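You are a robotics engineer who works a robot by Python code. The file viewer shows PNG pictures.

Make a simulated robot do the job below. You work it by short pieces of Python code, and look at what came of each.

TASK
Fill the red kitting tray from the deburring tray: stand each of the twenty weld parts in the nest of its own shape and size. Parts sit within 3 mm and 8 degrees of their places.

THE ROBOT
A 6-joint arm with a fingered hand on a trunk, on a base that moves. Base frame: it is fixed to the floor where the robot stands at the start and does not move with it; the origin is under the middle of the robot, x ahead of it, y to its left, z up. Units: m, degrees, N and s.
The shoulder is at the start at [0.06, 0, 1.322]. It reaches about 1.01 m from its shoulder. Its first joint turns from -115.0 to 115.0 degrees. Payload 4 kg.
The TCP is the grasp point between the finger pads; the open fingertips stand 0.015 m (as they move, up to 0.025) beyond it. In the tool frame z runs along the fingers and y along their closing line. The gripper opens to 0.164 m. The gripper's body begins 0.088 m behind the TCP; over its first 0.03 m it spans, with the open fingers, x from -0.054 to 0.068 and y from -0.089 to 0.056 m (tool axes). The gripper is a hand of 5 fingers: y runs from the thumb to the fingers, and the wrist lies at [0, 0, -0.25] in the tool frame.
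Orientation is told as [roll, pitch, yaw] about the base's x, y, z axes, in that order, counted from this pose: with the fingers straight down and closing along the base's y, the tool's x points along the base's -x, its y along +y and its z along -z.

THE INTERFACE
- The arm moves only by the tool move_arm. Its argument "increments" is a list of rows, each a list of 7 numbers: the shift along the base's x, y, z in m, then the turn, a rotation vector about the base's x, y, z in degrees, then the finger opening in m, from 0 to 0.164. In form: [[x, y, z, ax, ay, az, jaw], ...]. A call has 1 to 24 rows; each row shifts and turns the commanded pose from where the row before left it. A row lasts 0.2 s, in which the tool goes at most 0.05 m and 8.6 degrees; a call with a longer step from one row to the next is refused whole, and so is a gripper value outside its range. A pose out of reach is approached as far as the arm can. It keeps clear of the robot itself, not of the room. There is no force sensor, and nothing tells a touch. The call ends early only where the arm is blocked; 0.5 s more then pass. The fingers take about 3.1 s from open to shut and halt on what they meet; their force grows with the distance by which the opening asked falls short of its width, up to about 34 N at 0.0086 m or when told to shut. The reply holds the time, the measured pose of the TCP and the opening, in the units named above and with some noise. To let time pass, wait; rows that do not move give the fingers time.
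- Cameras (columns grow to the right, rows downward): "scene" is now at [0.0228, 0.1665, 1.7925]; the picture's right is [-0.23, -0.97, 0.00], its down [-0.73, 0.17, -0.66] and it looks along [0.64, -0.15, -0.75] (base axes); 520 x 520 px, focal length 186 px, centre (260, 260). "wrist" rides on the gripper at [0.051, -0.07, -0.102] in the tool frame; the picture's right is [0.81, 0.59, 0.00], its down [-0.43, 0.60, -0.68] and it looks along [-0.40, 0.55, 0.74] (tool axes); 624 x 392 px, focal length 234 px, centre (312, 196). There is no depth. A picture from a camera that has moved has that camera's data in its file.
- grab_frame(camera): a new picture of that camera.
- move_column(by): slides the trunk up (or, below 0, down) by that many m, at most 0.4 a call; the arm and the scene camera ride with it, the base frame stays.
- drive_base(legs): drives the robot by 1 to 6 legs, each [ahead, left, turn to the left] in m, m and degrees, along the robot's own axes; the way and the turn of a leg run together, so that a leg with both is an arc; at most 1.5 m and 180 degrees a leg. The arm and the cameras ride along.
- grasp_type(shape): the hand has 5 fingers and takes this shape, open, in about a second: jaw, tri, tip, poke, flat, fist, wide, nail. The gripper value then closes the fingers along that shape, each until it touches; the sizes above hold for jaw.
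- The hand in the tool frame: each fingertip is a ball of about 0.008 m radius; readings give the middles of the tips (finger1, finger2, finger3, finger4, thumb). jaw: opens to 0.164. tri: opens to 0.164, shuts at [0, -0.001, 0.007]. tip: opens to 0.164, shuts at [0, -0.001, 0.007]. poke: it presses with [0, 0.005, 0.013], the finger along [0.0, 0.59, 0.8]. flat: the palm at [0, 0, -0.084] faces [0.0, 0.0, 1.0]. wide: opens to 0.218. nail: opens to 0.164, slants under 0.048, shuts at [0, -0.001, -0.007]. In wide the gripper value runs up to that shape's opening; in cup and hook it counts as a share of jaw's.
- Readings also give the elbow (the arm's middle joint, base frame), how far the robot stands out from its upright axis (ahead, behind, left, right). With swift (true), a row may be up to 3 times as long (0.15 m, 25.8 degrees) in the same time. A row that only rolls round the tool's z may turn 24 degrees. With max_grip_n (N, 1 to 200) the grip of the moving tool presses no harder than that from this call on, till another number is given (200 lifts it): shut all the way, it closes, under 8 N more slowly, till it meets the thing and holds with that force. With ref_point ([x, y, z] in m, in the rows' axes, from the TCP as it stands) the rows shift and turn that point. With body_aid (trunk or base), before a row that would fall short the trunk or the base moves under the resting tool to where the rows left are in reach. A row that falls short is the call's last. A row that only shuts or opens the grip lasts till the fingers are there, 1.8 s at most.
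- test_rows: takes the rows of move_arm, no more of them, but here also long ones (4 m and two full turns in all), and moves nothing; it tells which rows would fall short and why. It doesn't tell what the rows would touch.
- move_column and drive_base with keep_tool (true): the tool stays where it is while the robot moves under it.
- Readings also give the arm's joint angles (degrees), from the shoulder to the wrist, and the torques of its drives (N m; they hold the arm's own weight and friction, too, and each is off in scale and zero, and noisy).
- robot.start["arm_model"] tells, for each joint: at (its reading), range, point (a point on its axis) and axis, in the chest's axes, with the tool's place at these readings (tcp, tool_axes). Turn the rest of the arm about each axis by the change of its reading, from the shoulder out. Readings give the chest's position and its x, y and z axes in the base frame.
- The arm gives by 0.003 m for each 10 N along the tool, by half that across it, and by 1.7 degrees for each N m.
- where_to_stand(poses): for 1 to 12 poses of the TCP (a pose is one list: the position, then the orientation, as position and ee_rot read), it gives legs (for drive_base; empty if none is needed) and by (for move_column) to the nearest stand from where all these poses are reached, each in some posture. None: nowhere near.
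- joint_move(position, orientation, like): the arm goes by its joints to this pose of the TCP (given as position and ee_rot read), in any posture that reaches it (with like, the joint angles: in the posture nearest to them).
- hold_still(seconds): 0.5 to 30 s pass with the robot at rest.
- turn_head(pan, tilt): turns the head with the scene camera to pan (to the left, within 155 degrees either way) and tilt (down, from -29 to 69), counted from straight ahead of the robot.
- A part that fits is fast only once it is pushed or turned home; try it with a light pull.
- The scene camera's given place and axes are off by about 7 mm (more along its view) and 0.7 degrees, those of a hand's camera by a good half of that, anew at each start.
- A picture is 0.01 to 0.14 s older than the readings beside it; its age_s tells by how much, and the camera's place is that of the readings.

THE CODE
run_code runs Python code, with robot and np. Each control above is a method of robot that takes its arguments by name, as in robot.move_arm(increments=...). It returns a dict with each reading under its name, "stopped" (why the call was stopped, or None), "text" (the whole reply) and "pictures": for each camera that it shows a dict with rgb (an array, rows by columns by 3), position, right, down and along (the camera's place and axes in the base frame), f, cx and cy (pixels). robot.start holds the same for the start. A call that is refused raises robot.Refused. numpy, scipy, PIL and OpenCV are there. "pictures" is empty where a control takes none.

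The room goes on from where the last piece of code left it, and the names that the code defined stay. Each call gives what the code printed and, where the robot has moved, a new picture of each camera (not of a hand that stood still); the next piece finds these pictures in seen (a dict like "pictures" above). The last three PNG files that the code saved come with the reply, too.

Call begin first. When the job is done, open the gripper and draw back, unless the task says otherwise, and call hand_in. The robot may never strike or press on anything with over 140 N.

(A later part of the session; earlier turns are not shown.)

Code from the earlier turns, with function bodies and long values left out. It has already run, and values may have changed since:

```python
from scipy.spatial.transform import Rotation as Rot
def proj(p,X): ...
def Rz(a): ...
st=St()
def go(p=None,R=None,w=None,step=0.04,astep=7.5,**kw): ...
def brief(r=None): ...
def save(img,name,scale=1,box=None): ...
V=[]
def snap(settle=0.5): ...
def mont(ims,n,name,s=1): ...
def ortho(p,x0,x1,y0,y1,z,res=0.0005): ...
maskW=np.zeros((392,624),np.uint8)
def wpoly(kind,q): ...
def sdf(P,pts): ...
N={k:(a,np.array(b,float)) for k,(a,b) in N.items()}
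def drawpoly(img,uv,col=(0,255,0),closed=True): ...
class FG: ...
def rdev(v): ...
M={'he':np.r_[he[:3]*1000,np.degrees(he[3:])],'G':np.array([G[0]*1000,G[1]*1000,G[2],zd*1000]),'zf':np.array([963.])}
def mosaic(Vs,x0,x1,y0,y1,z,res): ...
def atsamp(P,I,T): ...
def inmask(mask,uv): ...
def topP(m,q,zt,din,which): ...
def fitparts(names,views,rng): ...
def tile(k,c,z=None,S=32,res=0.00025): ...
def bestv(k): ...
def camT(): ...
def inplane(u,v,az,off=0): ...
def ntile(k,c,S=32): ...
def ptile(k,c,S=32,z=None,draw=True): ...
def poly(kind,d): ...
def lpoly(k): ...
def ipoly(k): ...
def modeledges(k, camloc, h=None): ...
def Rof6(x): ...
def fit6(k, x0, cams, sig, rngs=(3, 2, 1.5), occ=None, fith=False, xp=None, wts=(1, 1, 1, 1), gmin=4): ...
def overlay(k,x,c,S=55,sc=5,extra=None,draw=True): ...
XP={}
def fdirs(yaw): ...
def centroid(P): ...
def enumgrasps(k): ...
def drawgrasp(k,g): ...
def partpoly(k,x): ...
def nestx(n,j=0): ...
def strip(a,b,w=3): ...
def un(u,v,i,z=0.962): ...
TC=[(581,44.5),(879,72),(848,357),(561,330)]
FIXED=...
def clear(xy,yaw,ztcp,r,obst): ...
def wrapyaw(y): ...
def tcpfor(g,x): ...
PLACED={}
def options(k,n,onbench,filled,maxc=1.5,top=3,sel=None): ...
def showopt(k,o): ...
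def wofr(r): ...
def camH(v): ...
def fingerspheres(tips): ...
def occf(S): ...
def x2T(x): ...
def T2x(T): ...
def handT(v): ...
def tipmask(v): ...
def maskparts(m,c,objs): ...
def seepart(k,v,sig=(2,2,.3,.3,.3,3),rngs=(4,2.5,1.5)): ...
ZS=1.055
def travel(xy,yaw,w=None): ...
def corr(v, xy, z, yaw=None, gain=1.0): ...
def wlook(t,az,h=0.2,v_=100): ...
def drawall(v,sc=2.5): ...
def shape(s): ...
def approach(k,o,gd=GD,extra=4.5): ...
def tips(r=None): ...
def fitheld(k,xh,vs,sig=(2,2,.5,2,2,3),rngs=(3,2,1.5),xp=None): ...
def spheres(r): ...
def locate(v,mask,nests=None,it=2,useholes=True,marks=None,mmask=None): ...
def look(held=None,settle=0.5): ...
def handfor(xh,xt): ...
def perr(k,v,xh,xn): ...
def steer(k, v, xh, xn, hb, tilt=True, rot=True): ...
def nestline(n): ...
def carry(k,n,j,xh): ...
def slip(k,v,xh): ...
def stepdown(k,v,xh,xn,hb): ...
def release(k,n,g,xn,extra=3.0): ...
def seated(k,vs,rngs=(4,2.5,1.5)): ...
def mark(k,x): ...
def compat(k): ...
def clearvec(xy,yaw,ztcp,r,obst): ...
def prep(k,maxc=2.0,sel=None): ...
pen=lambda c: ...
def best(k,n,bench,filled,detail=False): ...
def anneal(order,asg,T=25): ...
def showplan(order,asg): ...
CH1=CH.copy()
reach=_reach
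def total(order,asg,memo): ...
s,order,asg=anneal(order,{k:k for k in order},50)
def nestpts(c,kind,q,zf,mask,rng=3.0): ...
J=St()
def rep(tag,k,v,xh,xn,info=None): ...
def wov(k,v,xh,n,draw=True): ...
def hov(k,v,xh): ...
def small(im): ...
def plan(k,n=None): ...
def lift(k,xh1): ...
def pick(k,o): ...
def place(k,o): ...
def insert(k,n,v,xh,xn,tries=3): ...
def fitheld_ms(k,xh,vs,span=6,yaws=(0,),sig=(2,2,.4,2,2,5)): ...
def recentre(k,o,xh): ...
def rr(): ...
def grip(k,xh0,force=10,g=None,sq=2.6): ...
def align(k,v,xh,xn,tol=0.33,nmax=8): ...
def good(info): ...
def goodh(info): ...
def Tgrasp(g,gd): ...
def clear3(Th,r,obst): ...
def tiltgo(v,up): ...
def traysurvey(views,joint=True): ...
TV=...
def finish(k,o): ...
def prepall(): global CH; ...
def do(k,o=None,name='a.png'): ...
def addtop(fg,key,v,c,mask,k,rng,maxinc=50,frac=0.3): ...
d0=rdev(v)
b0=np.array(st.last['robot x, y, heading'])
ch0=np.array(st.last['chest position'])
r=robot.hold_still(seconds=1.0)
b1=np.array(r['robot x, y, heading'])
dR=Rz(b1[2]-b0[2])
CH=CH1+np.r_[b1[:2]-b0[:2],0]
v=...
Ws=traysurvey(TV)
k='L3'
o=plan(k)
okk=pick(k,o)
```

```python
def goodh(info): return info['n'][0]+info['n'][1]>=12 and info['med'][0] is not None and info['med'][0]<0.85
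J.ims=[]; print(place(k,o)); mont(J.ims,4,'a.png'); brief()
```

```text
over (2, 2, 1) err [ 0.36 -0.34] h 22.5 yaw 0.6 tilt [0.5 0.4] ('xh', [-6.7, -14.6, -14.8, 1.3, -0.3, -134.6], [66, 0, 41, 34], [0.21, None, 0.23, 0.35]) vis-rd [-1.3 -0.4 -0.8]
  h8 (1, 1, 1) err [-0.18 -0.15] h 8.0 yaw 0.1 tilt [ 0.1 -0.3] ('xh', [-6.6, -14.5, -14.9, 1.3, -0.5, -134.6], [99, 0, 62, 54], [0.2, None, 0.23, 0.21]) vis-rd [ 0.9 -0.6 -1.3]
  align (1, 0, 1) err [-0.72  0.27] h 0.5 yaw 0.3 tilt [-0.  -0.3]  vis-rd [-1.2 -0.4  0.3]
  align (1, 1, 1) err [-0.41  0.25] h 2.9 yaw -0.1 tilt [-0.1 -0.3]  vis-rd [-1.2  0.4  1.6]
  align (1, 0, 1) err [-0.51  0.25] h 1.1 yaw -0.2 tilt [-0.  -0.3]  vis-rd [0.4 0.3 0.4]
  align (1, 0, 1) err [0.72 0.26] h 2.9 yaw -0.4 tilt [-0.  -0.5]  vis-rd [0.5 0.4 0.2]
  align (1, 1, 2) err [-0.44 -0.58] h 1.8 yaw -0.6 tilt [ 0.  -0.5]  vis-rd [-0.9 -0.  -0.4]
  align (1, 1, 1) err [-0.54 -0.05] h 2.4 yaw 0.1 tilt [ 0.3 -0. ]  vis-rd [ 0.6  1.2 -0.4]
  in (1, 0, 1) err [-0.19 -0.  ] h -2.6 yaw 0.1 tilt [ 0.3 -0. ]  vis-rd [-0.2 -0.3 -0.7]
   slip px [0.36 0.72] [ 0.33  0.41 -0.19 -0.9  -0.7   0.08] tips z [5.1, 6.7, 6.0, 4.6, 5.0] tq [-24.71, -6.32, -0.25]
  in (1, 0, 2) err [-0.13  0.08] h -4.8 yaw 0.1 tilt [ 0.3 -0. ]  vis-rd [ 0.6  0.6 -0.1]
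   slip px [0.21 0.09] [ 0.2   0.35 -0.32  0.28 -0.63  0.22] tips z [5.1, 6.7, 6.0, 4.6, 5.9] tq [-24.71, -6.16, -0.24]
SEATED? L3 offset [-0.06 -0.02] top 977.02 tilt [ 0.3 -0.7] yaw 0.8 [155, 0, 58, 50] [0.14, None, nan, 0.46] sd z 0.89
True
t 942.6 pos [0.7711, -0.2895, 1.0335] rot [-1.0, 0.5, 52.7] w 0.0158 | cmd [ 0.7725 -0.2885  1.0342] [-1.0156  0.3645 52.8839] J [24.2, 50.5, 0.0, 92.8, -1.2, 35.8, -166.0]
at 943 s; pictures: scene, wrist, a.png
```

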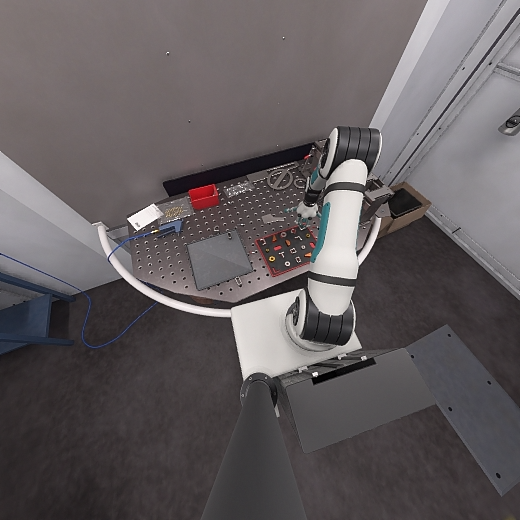

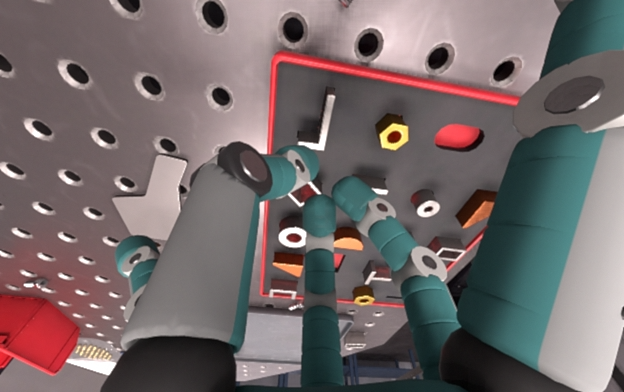

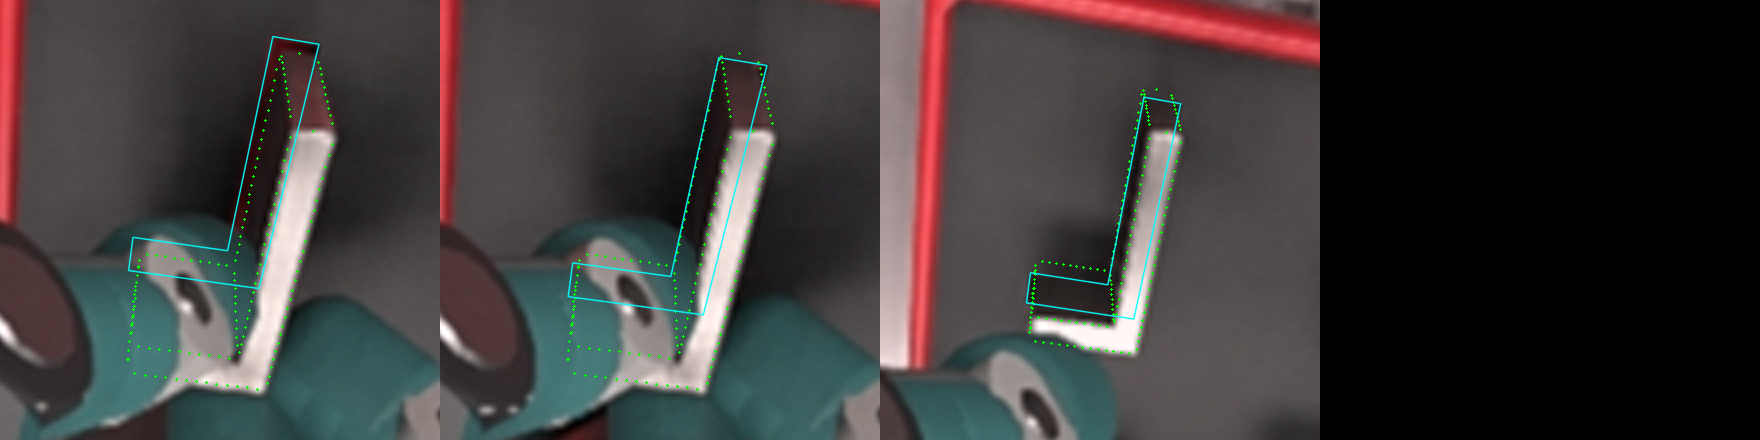

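```python
prepall()
if do('oval'): prepall(); do('L1',name='b.png')
```

```text
gd 5.0 -> oval oval   th 270 c [-1.5  0. ] r 25.2 cost 2.5 | yaw  -92 clr 7.4 | j 0 yaw  -83 clr 5.6
hover (0, 0, 0) seen-map [-0.4 -0.5 -0.1  0.1 -0.1  0.2] [36, 42, 20, 7] [0.42, 0.24, 0.09, 0.45]
down (0, 0, 0) seen-map [ 1.1 -0.6  0.2  0.1  0.1  0. ] err [ 0.7  0.3 -1.2] [45, 44, 19, 12] [0.26, 0.24, 0.1, 0.26]
down (0, 0, 0) seen-map [ 0.7 -0.2 -0.1  0.1  0.2  0. ] err [-0.5  0.4  0.7] [45, 45, 19, 11] [0.26, 0.19, 0.08, 0.28]
  gripped [ 0.2  1.6  0.5 -0.9  0.2 -7.4] [32, 42, 16, 3] [0.21, 0.3, 0.1, 0.22] w 0.0315 r [21.2, 21.9, 23.7] idle z 5.5
  lifted [-0.1 -0.2  0.1 -0.1 -0.5 -0.3] xh [ -0.2   2.4 -12.3  -1.   -0.3  82.5] [32, 40, 17, 3] [0.17, 0.27, 0.08, 0.53]
  over (0, 1, 4) err [1.97 1.59] h 23.1 yaw -0.8 tilt [-0. -1.] ('xh', [-0.5, 2.4, -12.1, -0.0, -1.1, 81.7], [65, 84, 31, 6], [0.1, 0.27, 0.27, 0.19]) vis-rd [ 0.4 -0.2  0.8]
  h8 (0, 0, 5) err [-0.65 -0.5 ] h 7.9 yaw -0.0 tilt [0.2 0. ] ('xh', [-0.6, 2.3, -12.0, -0.1, -0.8, 81.6], [98, 127, 50, 9], [0.1, 0.23, 0.26, 0.25]) vis-rd [-0.7  0.1 -0. ]
  align (0, 0, 5) err [-0.44 -0.19] h 1.5 yaw -0.1 tilt [0.2 0.2]  vis-rd [-0.   0.9 -1.3]
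  align (1, 0, 5) err [-0.22  0.58] h 2.5 yaw 0.0 tilt [-0.1  0.1]  vis-rd [ 0.4  0.3 -0.8]
  align (0, 0, 5) err [-0.4  -0.27] h 1.6 yaw -0.1 tilt [0.1 0.3]  vis-rd [ 0.4 -0.8 -0.5]
  align (0, 0, 5) err [-0.6  -0.18] h 2.6 yaw 0.5 tilt [-0.3  0.3]  vis-rd [ 0.7 -1.   0.2]
  align (0, 0, 5) err [-0.47  0.18] h 0.7 yaw 0.1 tilt [-0.4 -0.2]  vis-rd [-1.2  0.8 -0.5]
  in (1, 0, 4) err [0.03 0.02] h -2.7 yaw 0.1 tilt [-0.7 -0.1]  vis-rd [ 1.1 -0.2 -0.4]
   slip px [-0.28  0.27] [ 0.12  0.21 -0.13  0.19  0.84 -0.14] tips z [3.9, 6.0, 5.9, 4.3, 6.2] tq [-22.61, -5.07, -0.42]
  in (1, 0, 4) err [-0.03  0.01] h -5.1 yaw 0.1 tilt [-0.7 -0.1]  vis-rd [ 0.9  0.2 -0.4]
   slip px [-0.18 -0.06] [ 0.24  0.35 -0.42  0.62  0.07 -0.03] tips z [2.8, 6.7, 5.9, 2.7, 6.9] tq [-22.05, -5.31, -0.28]
SEATED? oval offset [0.14 0.09] top 977.92 tilt [-0.6  0.6] yaw -0.7 [100, 118, 25, 29] [0.12, 0.13, nan, 0.41] sd z 0.44
oval DONE 18
gd 5.0 -> L1 L1     th 135 c [-10.5 -10.5] r 12.5 cost 6.6 | yaw   40 clr 8.3 | j 0 yaw   52 clr 29.0
hover (4, 0, 0) seen-map [-0.2  0.4  0.2 -0.1 -0.3  0.3] [41, 0, 24, 31] [0.34, None, 0.29, 0.19]
down (3, 0, 0) seen-map [ 0.3 -0.2  0.   0.   0.4 -1.1] err [ 0.9 -0.1  0.2] [43, 0, 14, 26] [0.33, None, 0.33, 0.31]
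down (3, 0, 0) seen-map [ 0.5 -0.2 -0.   0.   0.4 -1.4] err [-0.  -0.3 -0.2] [47, 0, 15, 28] [0.35, None, 0.26, 0.19]
  gripped [ 0.8  0.6 -0.1  0.2  0.8  1. ] [21, 0, 13, 20] [0.15, None, 0.19, 0.12] w 0.0083 r [8.8, 11.2, 11.1] idle z 5.7
  lifted [ 0.6  0.8 -0.1  0.8 -0.6  0.1] xh [   0.9  -13.7  -14.     1.    -0.4 -135.4] [19, 0, 13, 20] [0.14, None, 0.19, 0.24]
  over (0, 2, 4) err [0.58 1.43] h 22.1 yaw 0.4 tilt [-0.2 -0. ] ('xh', [0.9, -14.1, -14.0, 0.8, -0.5, -135.0], [41, 0, 25, 39], [0.64, None, 0.62, 0.21]) vis-rd [-0.1  0.3 -0.8]
  h8 (0, 1, 3) err [-0.26 -0.74] h 8.5 yaw 0.0 tilt [0.3 0.3] ('xh', [0.4, -14.8, -14.1, 1.2, -0.5, -134.9], [62, 0, 42, 57], [0.43, None, 0.44, 0.29]) vis-rd [-0.2  1.1 -0.1]
  align (0, 1, 3) err [-0.55 -0.61] h 1.2 yaw -0.5 tilt [0.3 0.3]  vis-rd [-0.1  0.5 -0.4]
  align (0, 1, 3) err [ 0.52 -0.89] h 2.6 yaw -0.1 tilt [0.2 0. ]  vis-rd [ 0.9  1.3 -1.1]
  align (0, 1, 3) err [0.72 0.19] h 1.6 yaw -0.3 tilt [0.  0.2]  vis-rd [0.5 1.3 0. ]
  align (0, 1, 3) err [-0.41  0.55] h 2.0 yaw -0.2 tilt [0.  0.4]  vis-rd [0.1 0.4 0. ]
  align (0, 1, 3) err [-0.16 -0.28] h 3.3 yaw -0.3 tilt [-0.2  0.3]  vis-rd [ 0.6 -0.1  0.1]
  in (0, 1, 3) err [-0.75  0.06] h -2.4 yaw -0.3 tilt [0.  0.4]  vis-rd [ 0.4  0.4 -0.6]
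   slip px [0.19 0.2 ] [ 0.25  0.21 -0.19 -0.33 -0.8  -0.42] tips z [5.2, 5.1, 5.3, 3.6, 4.8] tq [-16.23, -1.16, -0.11]
  in (0, 1, 3) err [ 0.24 -0.03] h -5.2 yaw -0.3 tilt [0.  0.4]  vis-rd [ 0.3 -0.3  0.1]
   slip px [ 0.27 -0.41] [-0.01  0.07 -0.46 -0.32 -0.23 -0.16] tips z [5.2, 5.1, 5.3, 3.6, 4.8] tq [-16.44, -1.4, -0.15]
SEATED? L1 offset [ 0.36 -0.09] top 976.32 tilt [ 0.9 -1.2] yaw -0.3 [125, 0, 30, 33] [0.13, None, nan, 0.69] sd z 0.82
L1 DONE 19
at 1014 s; pictures: scene, wrist, a.png, b.png
```

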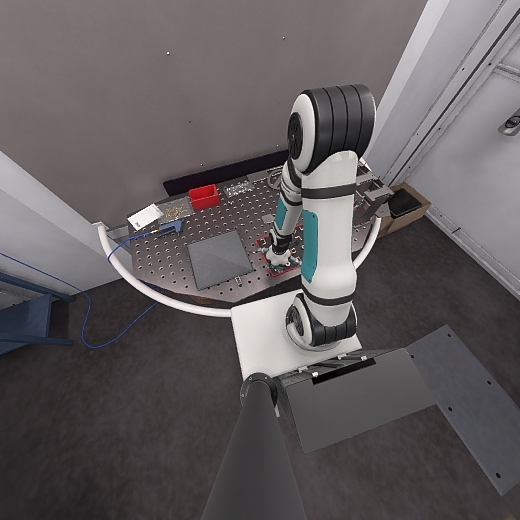

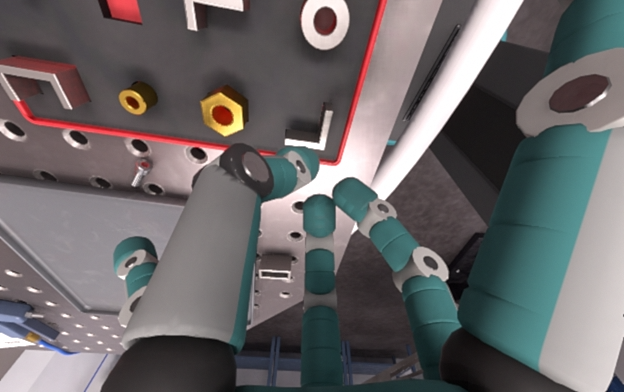

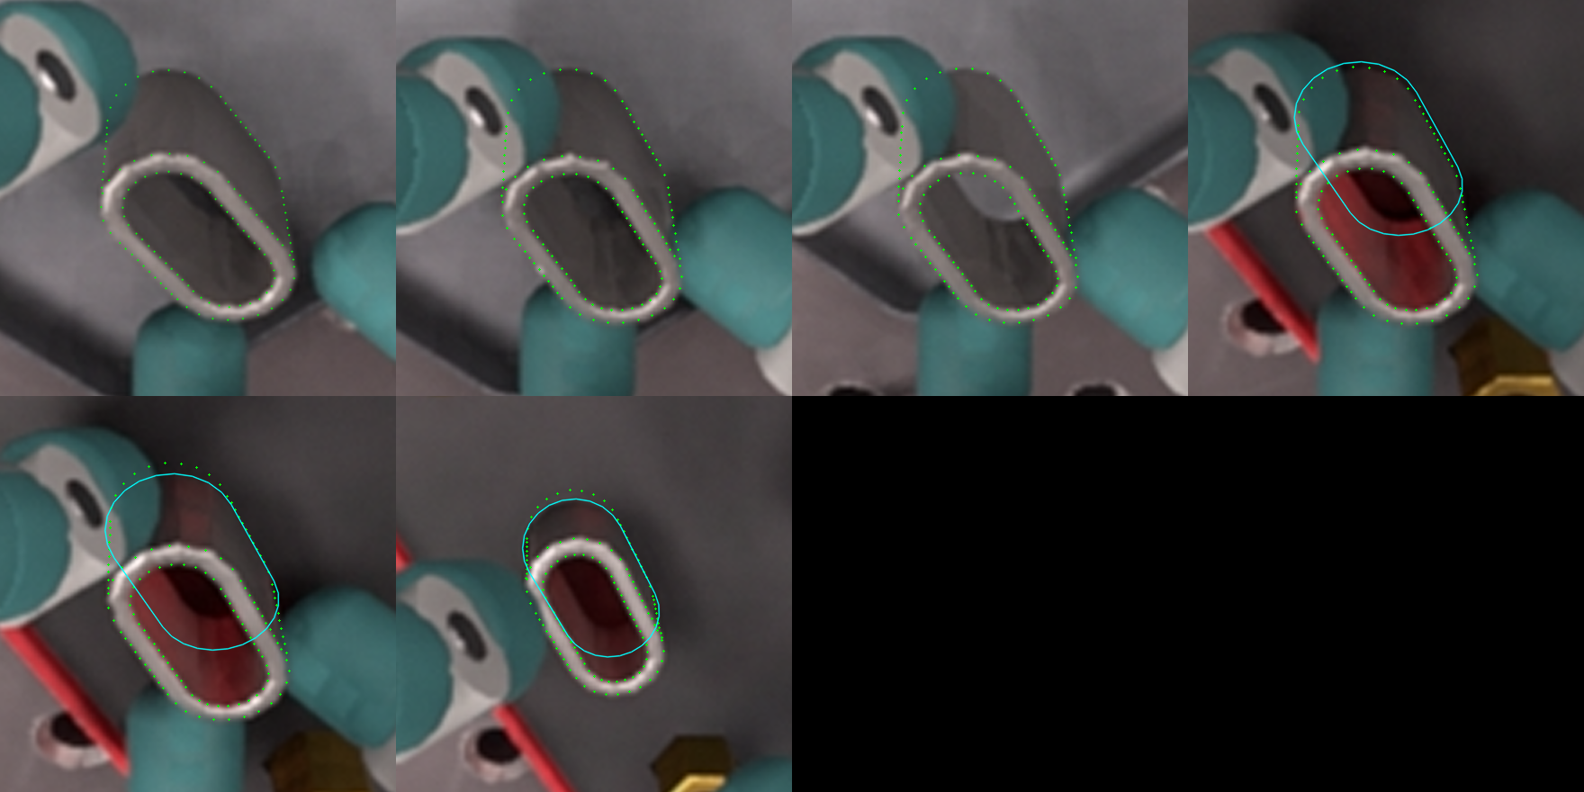

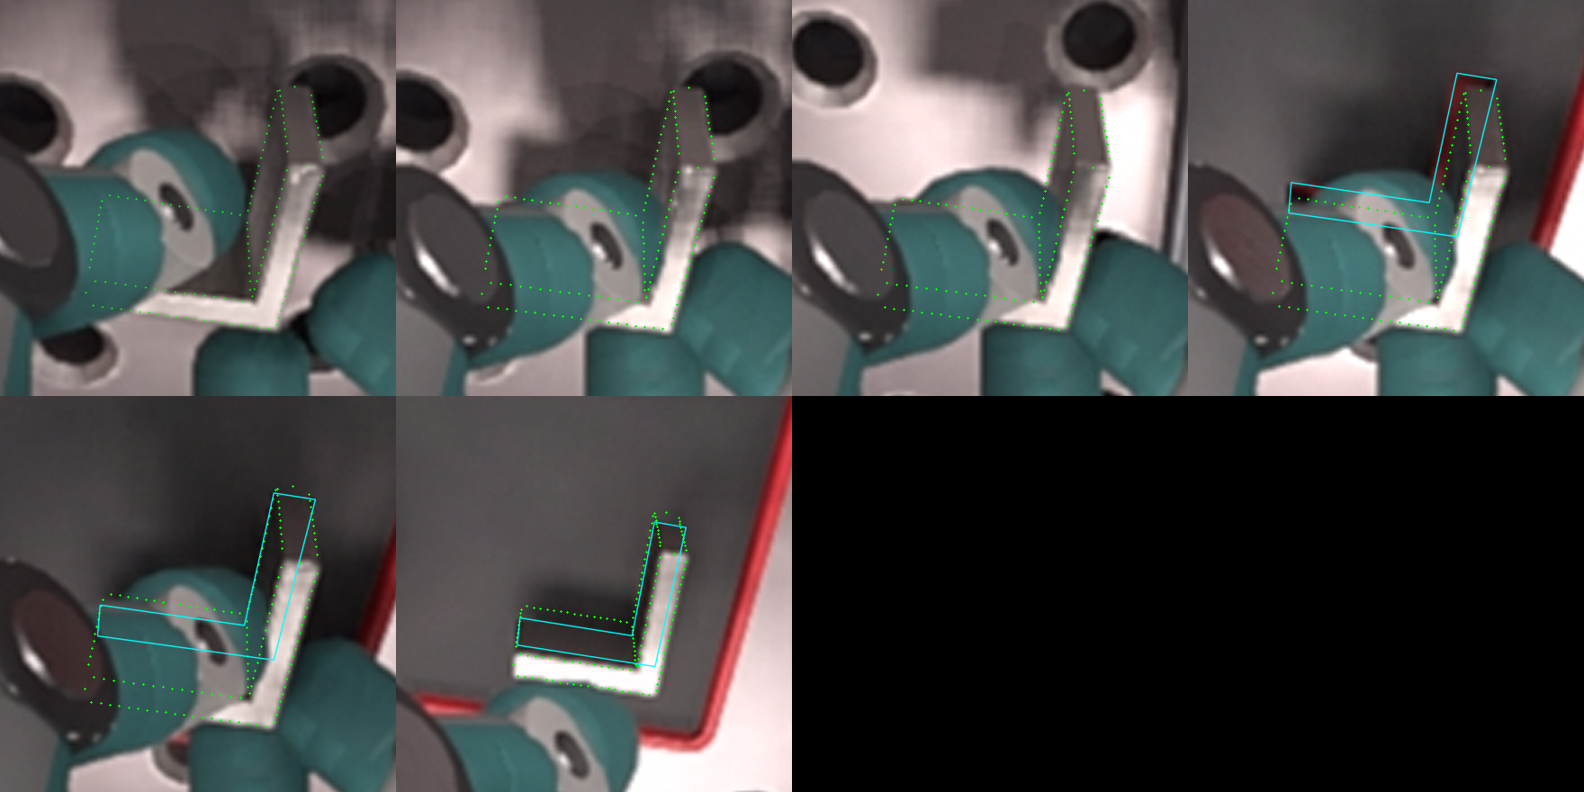

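```python
prepall(); k='rectL'; o=plan(k); xy,yaw=tcpfor(o['g'],XP[k])
for gd in (5,4,3.5): print(gd,clear(xy,yaw,XP[k][2]+12-gd+6.6,o['g']['r']+4.5,FIXED),clear(xy,yaw,XP[k][2]+12-gd+6.6,o['g']['r'],FIXED))
o['gd']=3.8
do(k,o)
```

```text
gd 5.0 -> rectL rectL  th 270 c [1. 0.] r 28.8 cost 4.9 | yaw  -79 clr 4.1 | j 1 yaw -173 clr 8.2
5 [ 0.8546 22.238 ] [-1.2249 22.238 ]
4 [ 1.5574 22.4861] [-0.3364 22.4861]
3.5 [ 1.9274 22.6213] [ 0.1172 22.6213]
hover (0, 0, 0) seen-map [-1.4  0.4  0.2  0.   0.2 -0.3] [64, 55, 21, 15] [0.17, 0.14, 0.25, 0.3]
down (0, 0, 0) seen-map [ 1.4 -1.   0.3  0.   0.1 -0.1] err [-1.7  0.4 -2.8] [78, 62, 15, 14] [0.17, 0.12, 0.24, 0.21]
down (1, 0, 0) seen-map [ 1.2 -0.4 -0.2  0.2 -0.1 -0. ] err [-1.4  0.4 -1.5] [66, 62, 19, 16] [0.19, 0.11, 0.18, 0.23]
down (1, 0, 0) seen-map [ 1.  -0.4  0.2  0.3 -0.4  0.4] err [-0.9 -0.3 -1.6] [64, 60, 16, 9] [0.16, 0.12, 0.29, 0.18]
down (1, 0, 0) seen-map [ 0.8 -0.5  0.2  0.3 -0.5  0.3] err [-1.   0.2 -1.4] [66, 61, 13, 11] [0.16, 0.15, 0.16, 0.21]
  gripped [ 4.2  2.   0.9  0.9 -6.7 -0.8] [34, 30, 10, 11] [0.33, 0.37, 0.79, 0.51] w 0.0361 r [25.8, 26.9, 24.1] idle z -11.7
GRIP ODD
rectL STOPPED 19
at 1031 s; pictures: scene, wrist, a.png
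```

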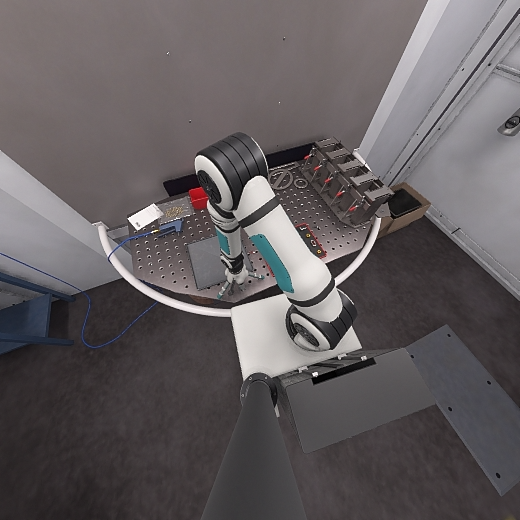

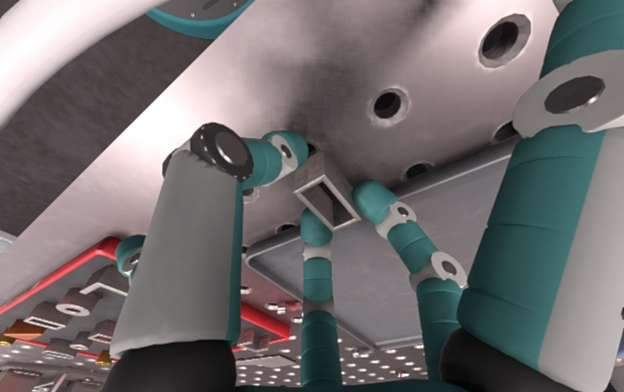

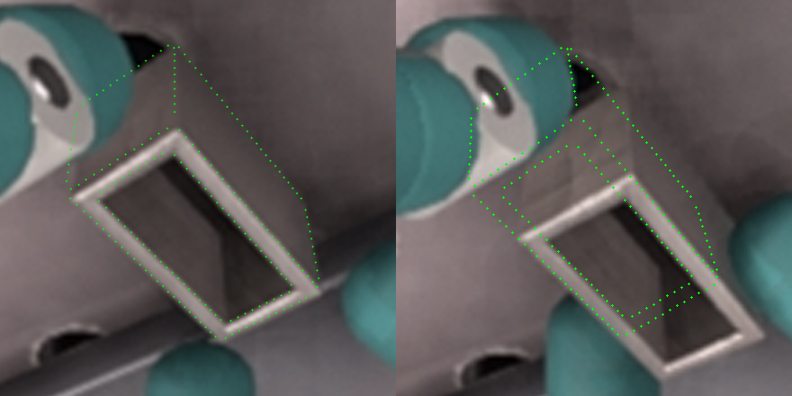

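```python
v=snap(); brief(); print(rdev(v).round(1),tips(),st.last['joint torques'],st.last['robot x, y, heading'],st.last['chest position']); print(tcpfor(o['g'],XP[k]))
save(v,'a.png',3,(120,40,540,330))
```

```text
t 1031.8 pos [0.5554, 0.1246, 0.9695] rot [0.1, -0.3, -79.9] w 0.0373 | cmd [0.557  0.1236 0.9681] [ -0.0003  -0.3    -79.5566] J [-29.7, 43.9, 0.0, 130.3, -2.6, 5.8, 22.1]
[-1.6  1.   1.4  0.  -0.1 -0.3] [[114.1, -37.1, -11.7], [16.6, 22.2, 7.5], [-15.8, 19.6, 5.6], [-111.8, -36.4, -10.5], [0.1, -25.8, 6.4]] [0.72, -17.57, -1.13, -3.43, -0.19, -0.82, 0.06] [0.1866, -0.0475, -0.4] [0.1888, -0.0481, 1.3914]
(array([559.2195, 125.9431]), np.float64(-79.60595700464694))
at 1032 s; pictures: scene, wrist, a.png
```

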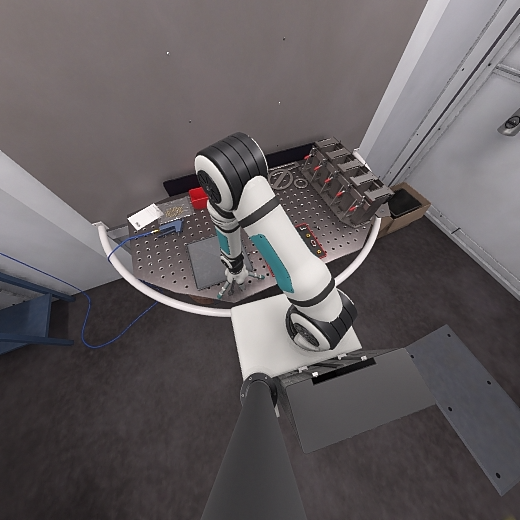

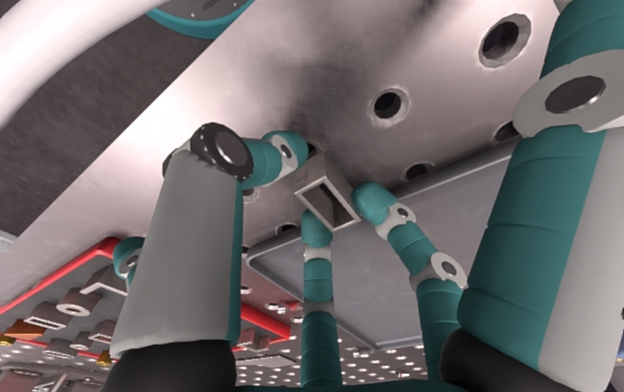

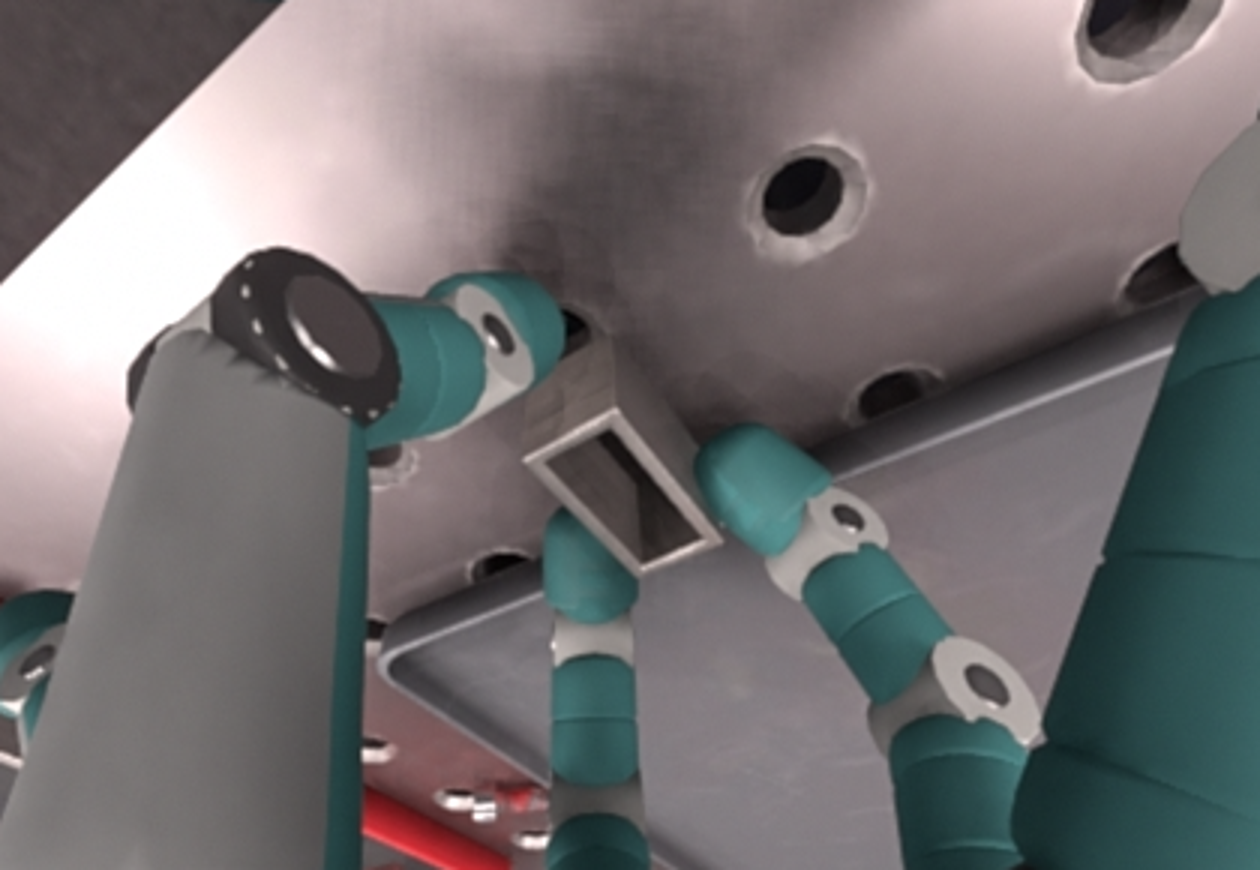

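```python
go(st.p+[0,0,0.012],step=0.004); go(w=wofr(33)); go(st.p+[0,0,0.03],step=0.01); go(np.r_[st.p[:2],ZS])
shape('wide'); robot.hold_still(seconds=1.0)
W2=[wlook((575,125),0),wlook((575,125),-100),wlook((575,125),90)]
x,info=fit6(k,XP[k],[(w['c'],maskW) for w in W2],[4,4,2,4,4,5],(5,4,3,2,1.5)); print((x-XP[k]).round(1),x.round(1),info)
ims=[]
for w in W2[:2]+[V[11]]:
    im=ortho(w['c'],0.52,0.66,0.02,0.24,0.962,0.0004); f=lambda P:np.c_[(240-P[:,1])/0.4,(660-P[:,0])/0.4]; drawpoly(im,f(np.array(TC,float))); ims.append(im[:340,:540])
mont(ims,3,'a.png'); mont([overlay(k,x,w['c'],sc=4) for w in W2],3,'b.png')
```

```text
[ 0.5  1.5  1.2 -0.7 -0.3 -2.7] [558.7 127.3 962.9  -0.6  -0.1   7.7] {'sd': array([0.1718, 0.0855, 0.1518, 0.4088, 0.7798, 0.3067, 0.001 ]), 'n': [144, 129, 45, 38], 'med': [0.41, 0.46, 0.23, 0.56], 'h': np.float64(23.000001380951375)}
at 1050 s; pictures: scene, wrist, a.png, b.png
```

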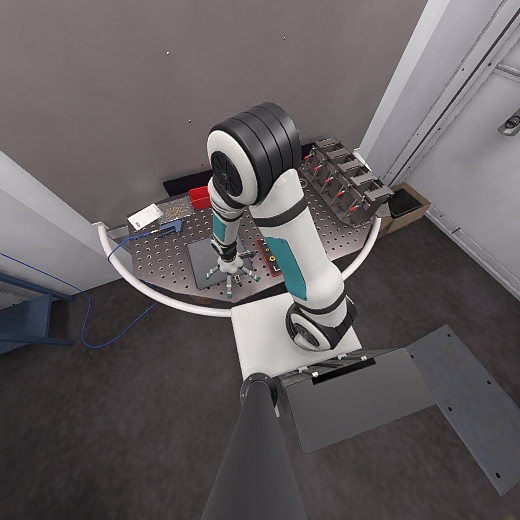

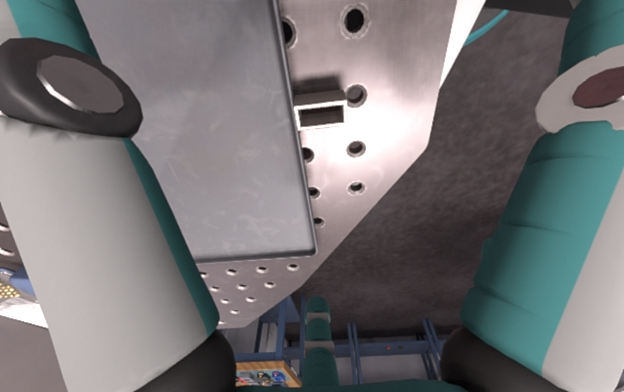

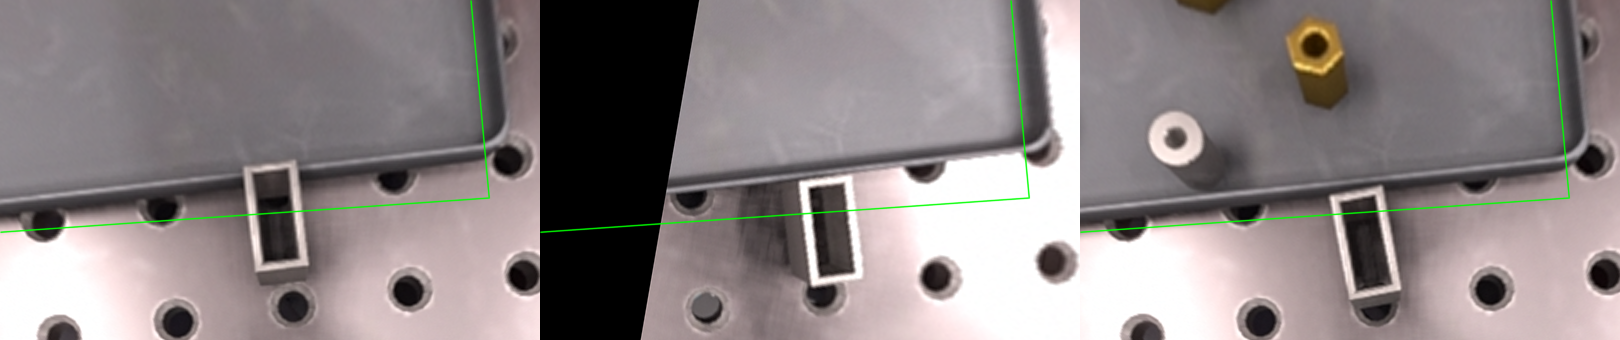

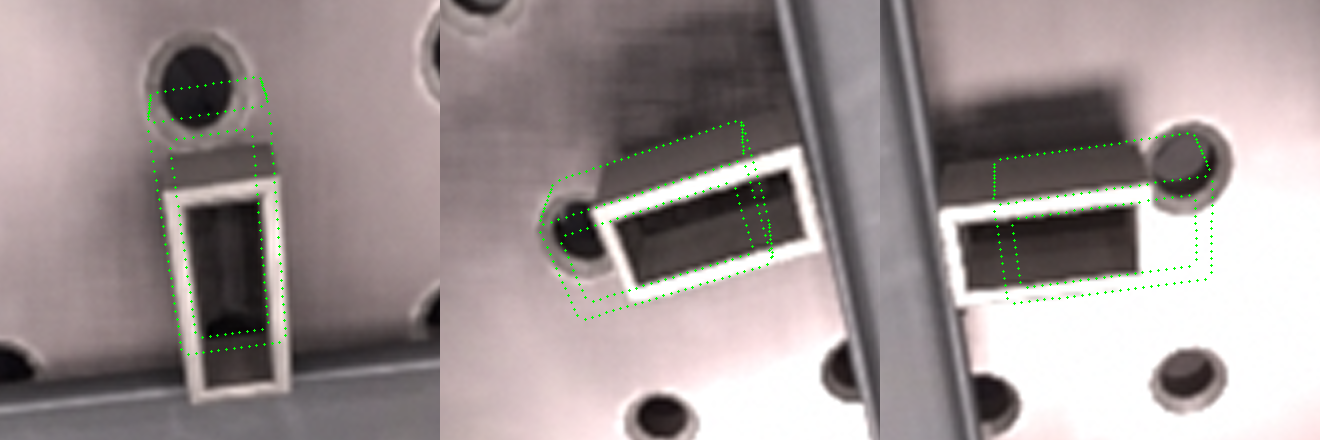

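```python
x,info=fit6(k,np.r_[569,128,962,0,0,7.5],[(w['c'],maskW) for w in W2],[4,4,1,3,3,5],(4,3,2,1.5)); print(x.round(1),info['n'],info['med']); XP[k]=np.r_[x[:2],962,0,0,x[5]]
FIXED[0]=(strip((600,40),(866,70)),963.5); FIXED[3]=(strip((570,325),(600,40),4),963.5)
ob2=[(partpoly(j,XP[j]),978.) for j in PLACED]; cands=[]
for th in (0.,180.):
    for cx in (-7,-5,-3):
        r=36/1.809; g=dict(th=th,c=np.array([cx,(r-18)*(1 if th==0 else -1)]),r=r,cost=5.2); xy,yaw=tcpfor(g,XP[k])
        c1=clear(xy,yaw,962+12-5+6.6,r+4.5,FIXED)
        for j in (0,1):
            xy2,yaw2=tcpfor(g,nestx(k,j)); c2=clear(xy2,yaw2,981.6,r+3,ob2); rc=reach(xy,976,yaw) and reach(xy2,985,yaw2)
            print(th,cx,j,round(yaw),round(yaw2),c1.round(1),c2.round(1),rc,sdf(lpoly(k),g['c']+fdirs(th)*r).round(1))
            if rc: cands.append(dict(g=g,gd=5.,yaw=yaw,yaw2=yaw2,c1=c1.min(),c2=c2.min(),n=k,j=j))
mont([overlay(k,x,w['c'],sc=4) for w in W2],3,'b.png')
```

```text
[569.2 128.7 962.8  -0.3   0.1   6.4] [214, 186, 63, 61] [0.4, 0.28, 0.17, 0.74]
0.0 -7 0 6 -263 [ 3.2 46.3] [4.5 6.3] True [8. 8. 8.]
0.0 -7 1 6 -83 [ 3.2 46.3] [6.2 9.6] True [8. 8. 8.]
0.0 -5 0 6 -263 [ 1.5 48.2] [4.5 7.3] True [8. 8. 8.]
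0.0 -5 1 6 -83 [ 1.5 48.2] [ 6.2 11.1] True [8. 8. 8.]
0.0 -3 0 6 -263 [-0.1 49.8] [4.5 8.2] True [8. 8. 8.]
0.0 -3 1 6 -83 [-0.1 49.8] [ 6.5 12.6] True [8. 8. 8.]
180.0 -7 0 -174 -83 [ 3.  45.9] [ 6.6 11.2] True [8. 8. 8.]
180.0 -7 1 -174 -263 [ 3.  45.9] [ 4.7 10.5] True [8. 8. 8.]
180.0 -5 0 -174 -83 [ 1.3 47.9] [ 6.7 11.5] True [8. 8. 8.]
180.0 -5 1 -174 -263 [ 1.3 47.9] [ 4.7 12. ] True [8. 8. 8.]
180.0 -3 0 -174 -83 [-0.3 49.9] [ 6.9 12. ] True [8. 8. 8.]
180.0 -3 1 -174 -263 [-0.3 49.9] [ 4.7 10.8] True [8. 8. 8.]
at 1050 s; pictures: b.png
```

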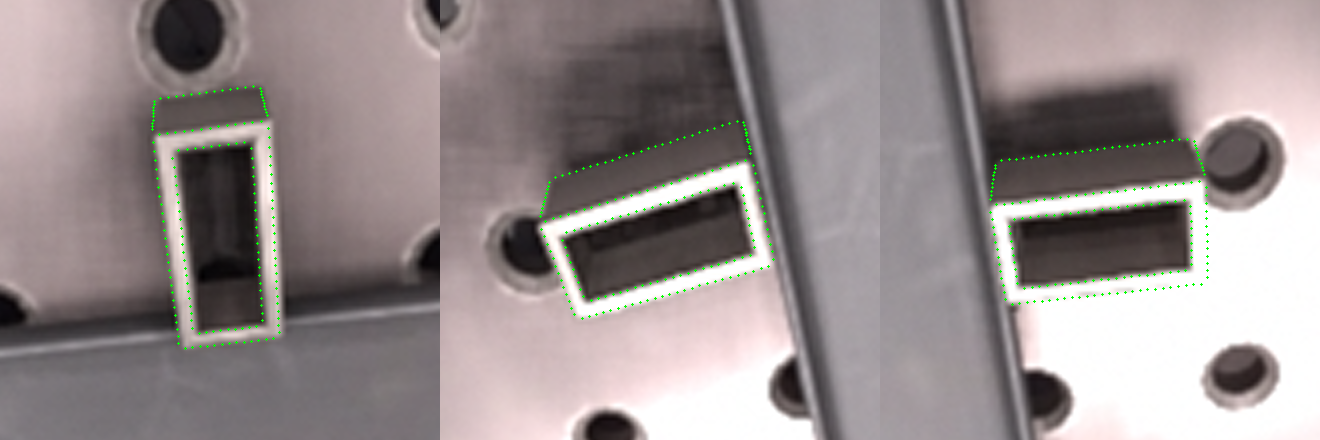

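```python
o=[c for c in cands if c['g']['th']==180 and c['g']['c'][0]==-7 and c['j']==0][0]; o['gd']=4.6
shape('tri'); do(k,o)
```

```text
hover (0, 0, 0) seen-map [-0.7 -0.8 -0.3  0.   0.5  0.5] [63, 53, 25, 17] [0.12, 0.16, 0.32, 0.38]
down (0, 0, 0) seen-map [ 0.7  1.7  0.4  0.2 -0.2  0. ] err [0.8 1.8 0. ] [60, 54, 30, 9] [0.31, 0.25, 0.13, 0.78]
down (0, 0, 0) seen-map [ 0.7 -1.2 -0.4  0.   0.5 -0.9] err [ 0.1 -3.6 -0.1] [59, 40, 13, 20] [0.22, 0.55, 0.36, 0.83]
down (0, 0, 0) seen-map [ 0.6  1.3 -0.1 -0.2  0.6 -0.1] err [-0.5  5.  -0.6] [47, 39, 13, 8] [0.17, 0.15, 0.42, 0.91]
down (0, 0, 0) seen-map [ 0.7  0.6 -0.4  0.1  0.3 -0.4] err [ 0.3 -2.1  1.5] [75, 62, 30, 23] [0.22, 0.22, 0.31, 0.42]
  gripped [-0.8 -2.1  0.3  1.   2.3  0.7] [46, 54, 26, 18] [0.17, 0.23, 0.08, 0.66] w 0.0241 r [17.6, 16.8, 17.1] idle z 3.2
  lifted [ 0.9  0.4 -0.5  1.1 -3.  -2.1] xh [  -7.    -1.5  -13.2    1.9   -1.3 -181.8] [45, 51, 28, 13] [0.15, 0.2, 0.04, 0.36]
  over (0, 1, 8) err [ 1.8  -1.37] h 24.9 yaw 0.5 tilt [0.6 0.5] ('xh', [-7.3, -1.9, -13.4, 1.1, -0.7, -181.2], [80, 107, 51, 21], [0.2, 0.21, 0.26, 0.23]) vis-rd [1.  0.8 0.1]
  h8 (0, 0, 9) err [-1.31 -0.11] h 7.6 yaw 0.2 tilt [-0.2  0.4] ('xh', [-7.2, -1.9, -13.3, 0.8, -0.8, -181.1], [125, 160, 79, 30], [0.21, 0.2, 0.19, 0.22]) vis-rd [-0.8  0.1  0.5]
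  align (0, 0, 8) err [-0.59  0.32] h 0.7 yaw 0.3 tilt [-0.5  0.4]  vis-rd [ 0.3 -0.4  0.7]
  align (0, 0, 8) err [-0.82 -0.1 ] h 2.3 yaw 0.2 tilt [-0.6  0.4]  vis-rd [0.1 1.2 0.1]
  align (0, 0, 8) err [0.26 0.58] h 1.2 yaw -0.3 tilt [-0.1  0.8]  vis-rd [ 0.4 -0.6 -1.3]
  align (0, 0, 8) err [-0.22 -0.53] h 3.2 yaw -0.0 tilt [-0.1  1.4]  vis-rd [-0.1  0.8 -0.1]
  align (0, 0, 8) err [-0.17  0.37] h 1.2 yaw 0.0 tilt [-0.3  0.4]  vis-rd [ 0.8 -0.4  0.1]
  in (0, 0, 8) err [-0.47 -0.65] h -2.9 yaw 0.1 tilt [-0.3  0.3]  vis-rd [-0.2 -0.1  0.8]
   slip px [ 0.05 -0.08] [ 0.08 -0.03 -0.05 -0.18 -0.56  0.34] tips z [3.2, 5.4, 6.1, 4.0, 4.8] tq [-20.67, -3.88, 0.04]
  in (0, 0, 8) err [-0.48  0.07] h -5.0 yaw 0.0 tilt [-0.3  0.4]  vis-rd [ 0.8  0.9 -0.1]
   slip px [-0.02 -0.09] [-0.05 -0.    0.05  0.45  0.01  0.31] tips z [3.2, 5.7, 4.8, 4.0, 4.8] tq [-20.8, -4.41, -0.1]
SEATED? rectL offset [-0.94 -0.27] top 977.85 tilt [0.4 0.8] yaw 0.6 [154, 124, 8, 23] [0.14, 0.19, nan, 0.52] sd z 0.36
rectL DONE 20
at 1093 s; pictures: scene, wrist, a.png
```

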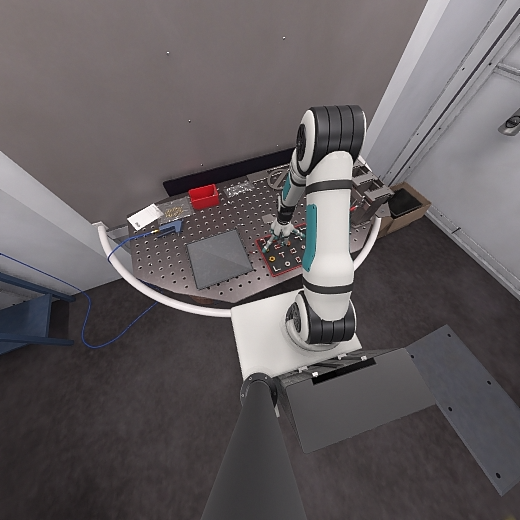

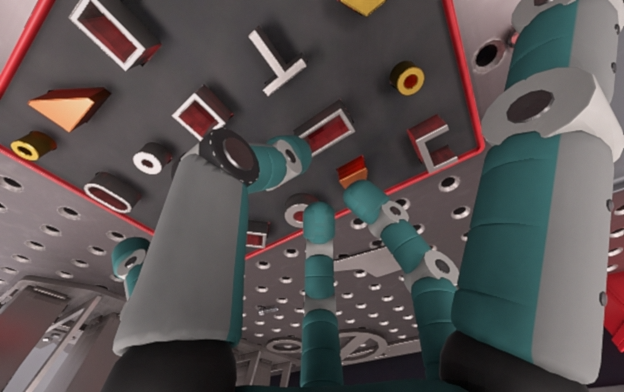

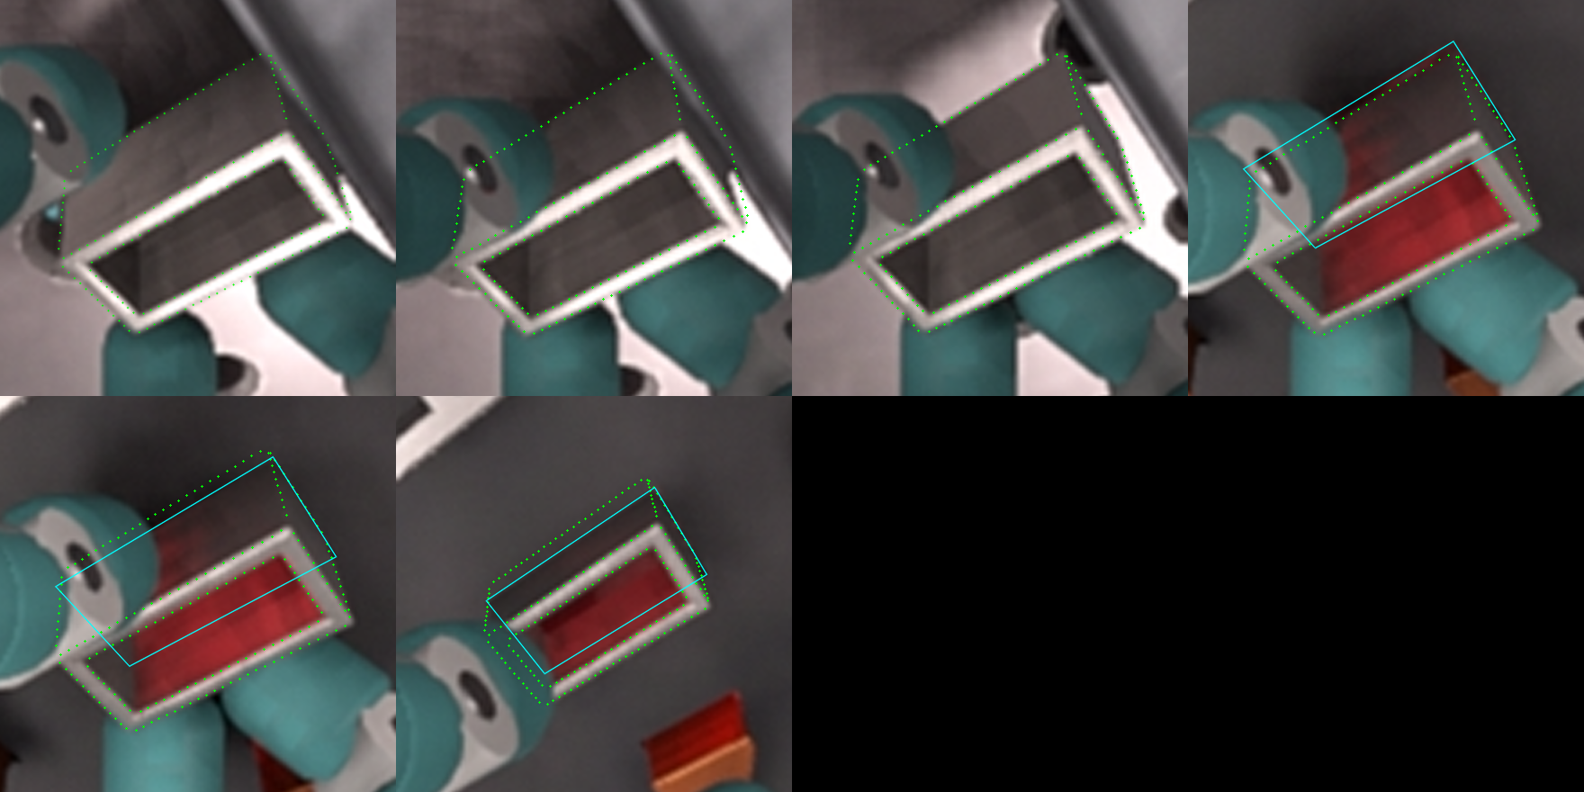

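```python
Ws=traysurvey(TV)
for k in PLACED:
    cams=[(w['c'],maskW) for w in Ws if np.hypot(*(w['c']['position'][:2]*1000-XP[k][:2]))<190 and inmask(maskW,proj(w['c'],XP[k][None,:3]/1000))[0]]
    x,info=fit6(k,XP[k],cams,[2,2,3,4,4,3],(2,1.5),wts=(1,1,0.001,0.001)); print(k,len(cams),'tilt',x[3:5].round(1),end=' | ')
for w in Ws: w['c']['rgb']=w['rgb']
img=mosaic(Ws,0.53,0.83,-0.37,-0.01,0.9776,0.0003)
for n in N: P=wpoly(N[n][0],M['n'+n]); drawpoly(img,np.c_[(-10-P[:,1])/0.3,(830-P[:,0])/0.3],(0,255,255))
save(img,'a.png')
```

```text
vis-rd mean [-0.34  0.13  0.07  0.    0.   -0.01]
c28    in c28    off [-0.4  0.2] yaw 0.0 top 978.3
c22    in c22    off [-0.8  0.7] yaw 0.0 top 978.0
hexL   in hexL   off [ 0.1 -0.6] yaw 1.6 top 977.8
U      in U      off [0.4 0.5] yaw -0.4 top 977.8
c18a   in c18a   off [-0.7  0. ] yaw 0.0 top 978.1
T      in T      off [-0.5  0.7] yaw 0.0 top 977.9
hexS   in hexS   off [0.1 0.4] yaw -2.8 top 977.5
triB   in triB   off [ 0.5 -0.5] yaw -0.5 top 977.5
sqS    in sqL    off [-0.6 -0.2] yaw 1.1 top 977.9
half   in half   off [-0.8 -0.5] yaw -1.4 top 977.7
sqL    in sqS    off [-0.8  0. ] yaw -0.8 top 977.6
L2     in L2     off [0.2 1. ] yaw 0.4 top 977.9
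c35    in c35    off [-0.6 -0.1] yaw 0.0 top 978.1
c18b   in c18b   off [-0.   0.6] yaw 0.0 top 978.2
rectS  in rectS  off [-0.4 -0.2] yaw -1.5 top 978.0
triA   in triA   off [ 0.7 -0.3] yaw -1.4 top 977.7
L3     in L3     off [-0.3 -0.1] yaw 0.9 top 977.7
oval   in oval   off [0.5 0.2] yaw -1.1 top 977.7
L1     in L1     off [ 0.2 -1.3] yaw 0.2 top 978.4
rectL  in rectL  off [-0.8 -0.3] yaw 0.6 top 977.8
c28 4 tilt [0.4 0.2] | c22 7 tilt [-0.1 -1.3] | hexL 3 tilt [-0.   0.1] | U 2 tilt [ 0.4 -0.6] | c18a 4 tilt [-1.1 -0.4] | T 5 tilt [ 0.3 -0.4] | hexS 3 tilt [0.  0.7] | triB 5 tilt [0.5 1.4] | sqS 8 tilt [0.1 0.3] | half 8 tilt [-0.   0.1] | sqL 5 tilt [-0.3 -0.2] | L2 6 tilt [-0.3 -0.4] | c35 5 tilt [-0.1 -0.3] | c18b 2 tilt [ 2.  -0.1] | rectS 5 tilt [-0.   0.2] | triA 4 tilt [-0.4 -0.4] | L3 2 tilt [-0.  -1.7] | oval 4 tilt [-0.5  0. ] | L1 2 tilt [0.1 1.6] | rectL 6 tilt [0.1 0.2] |
at 1124 s; pictures: scene, wrist, a.png
```

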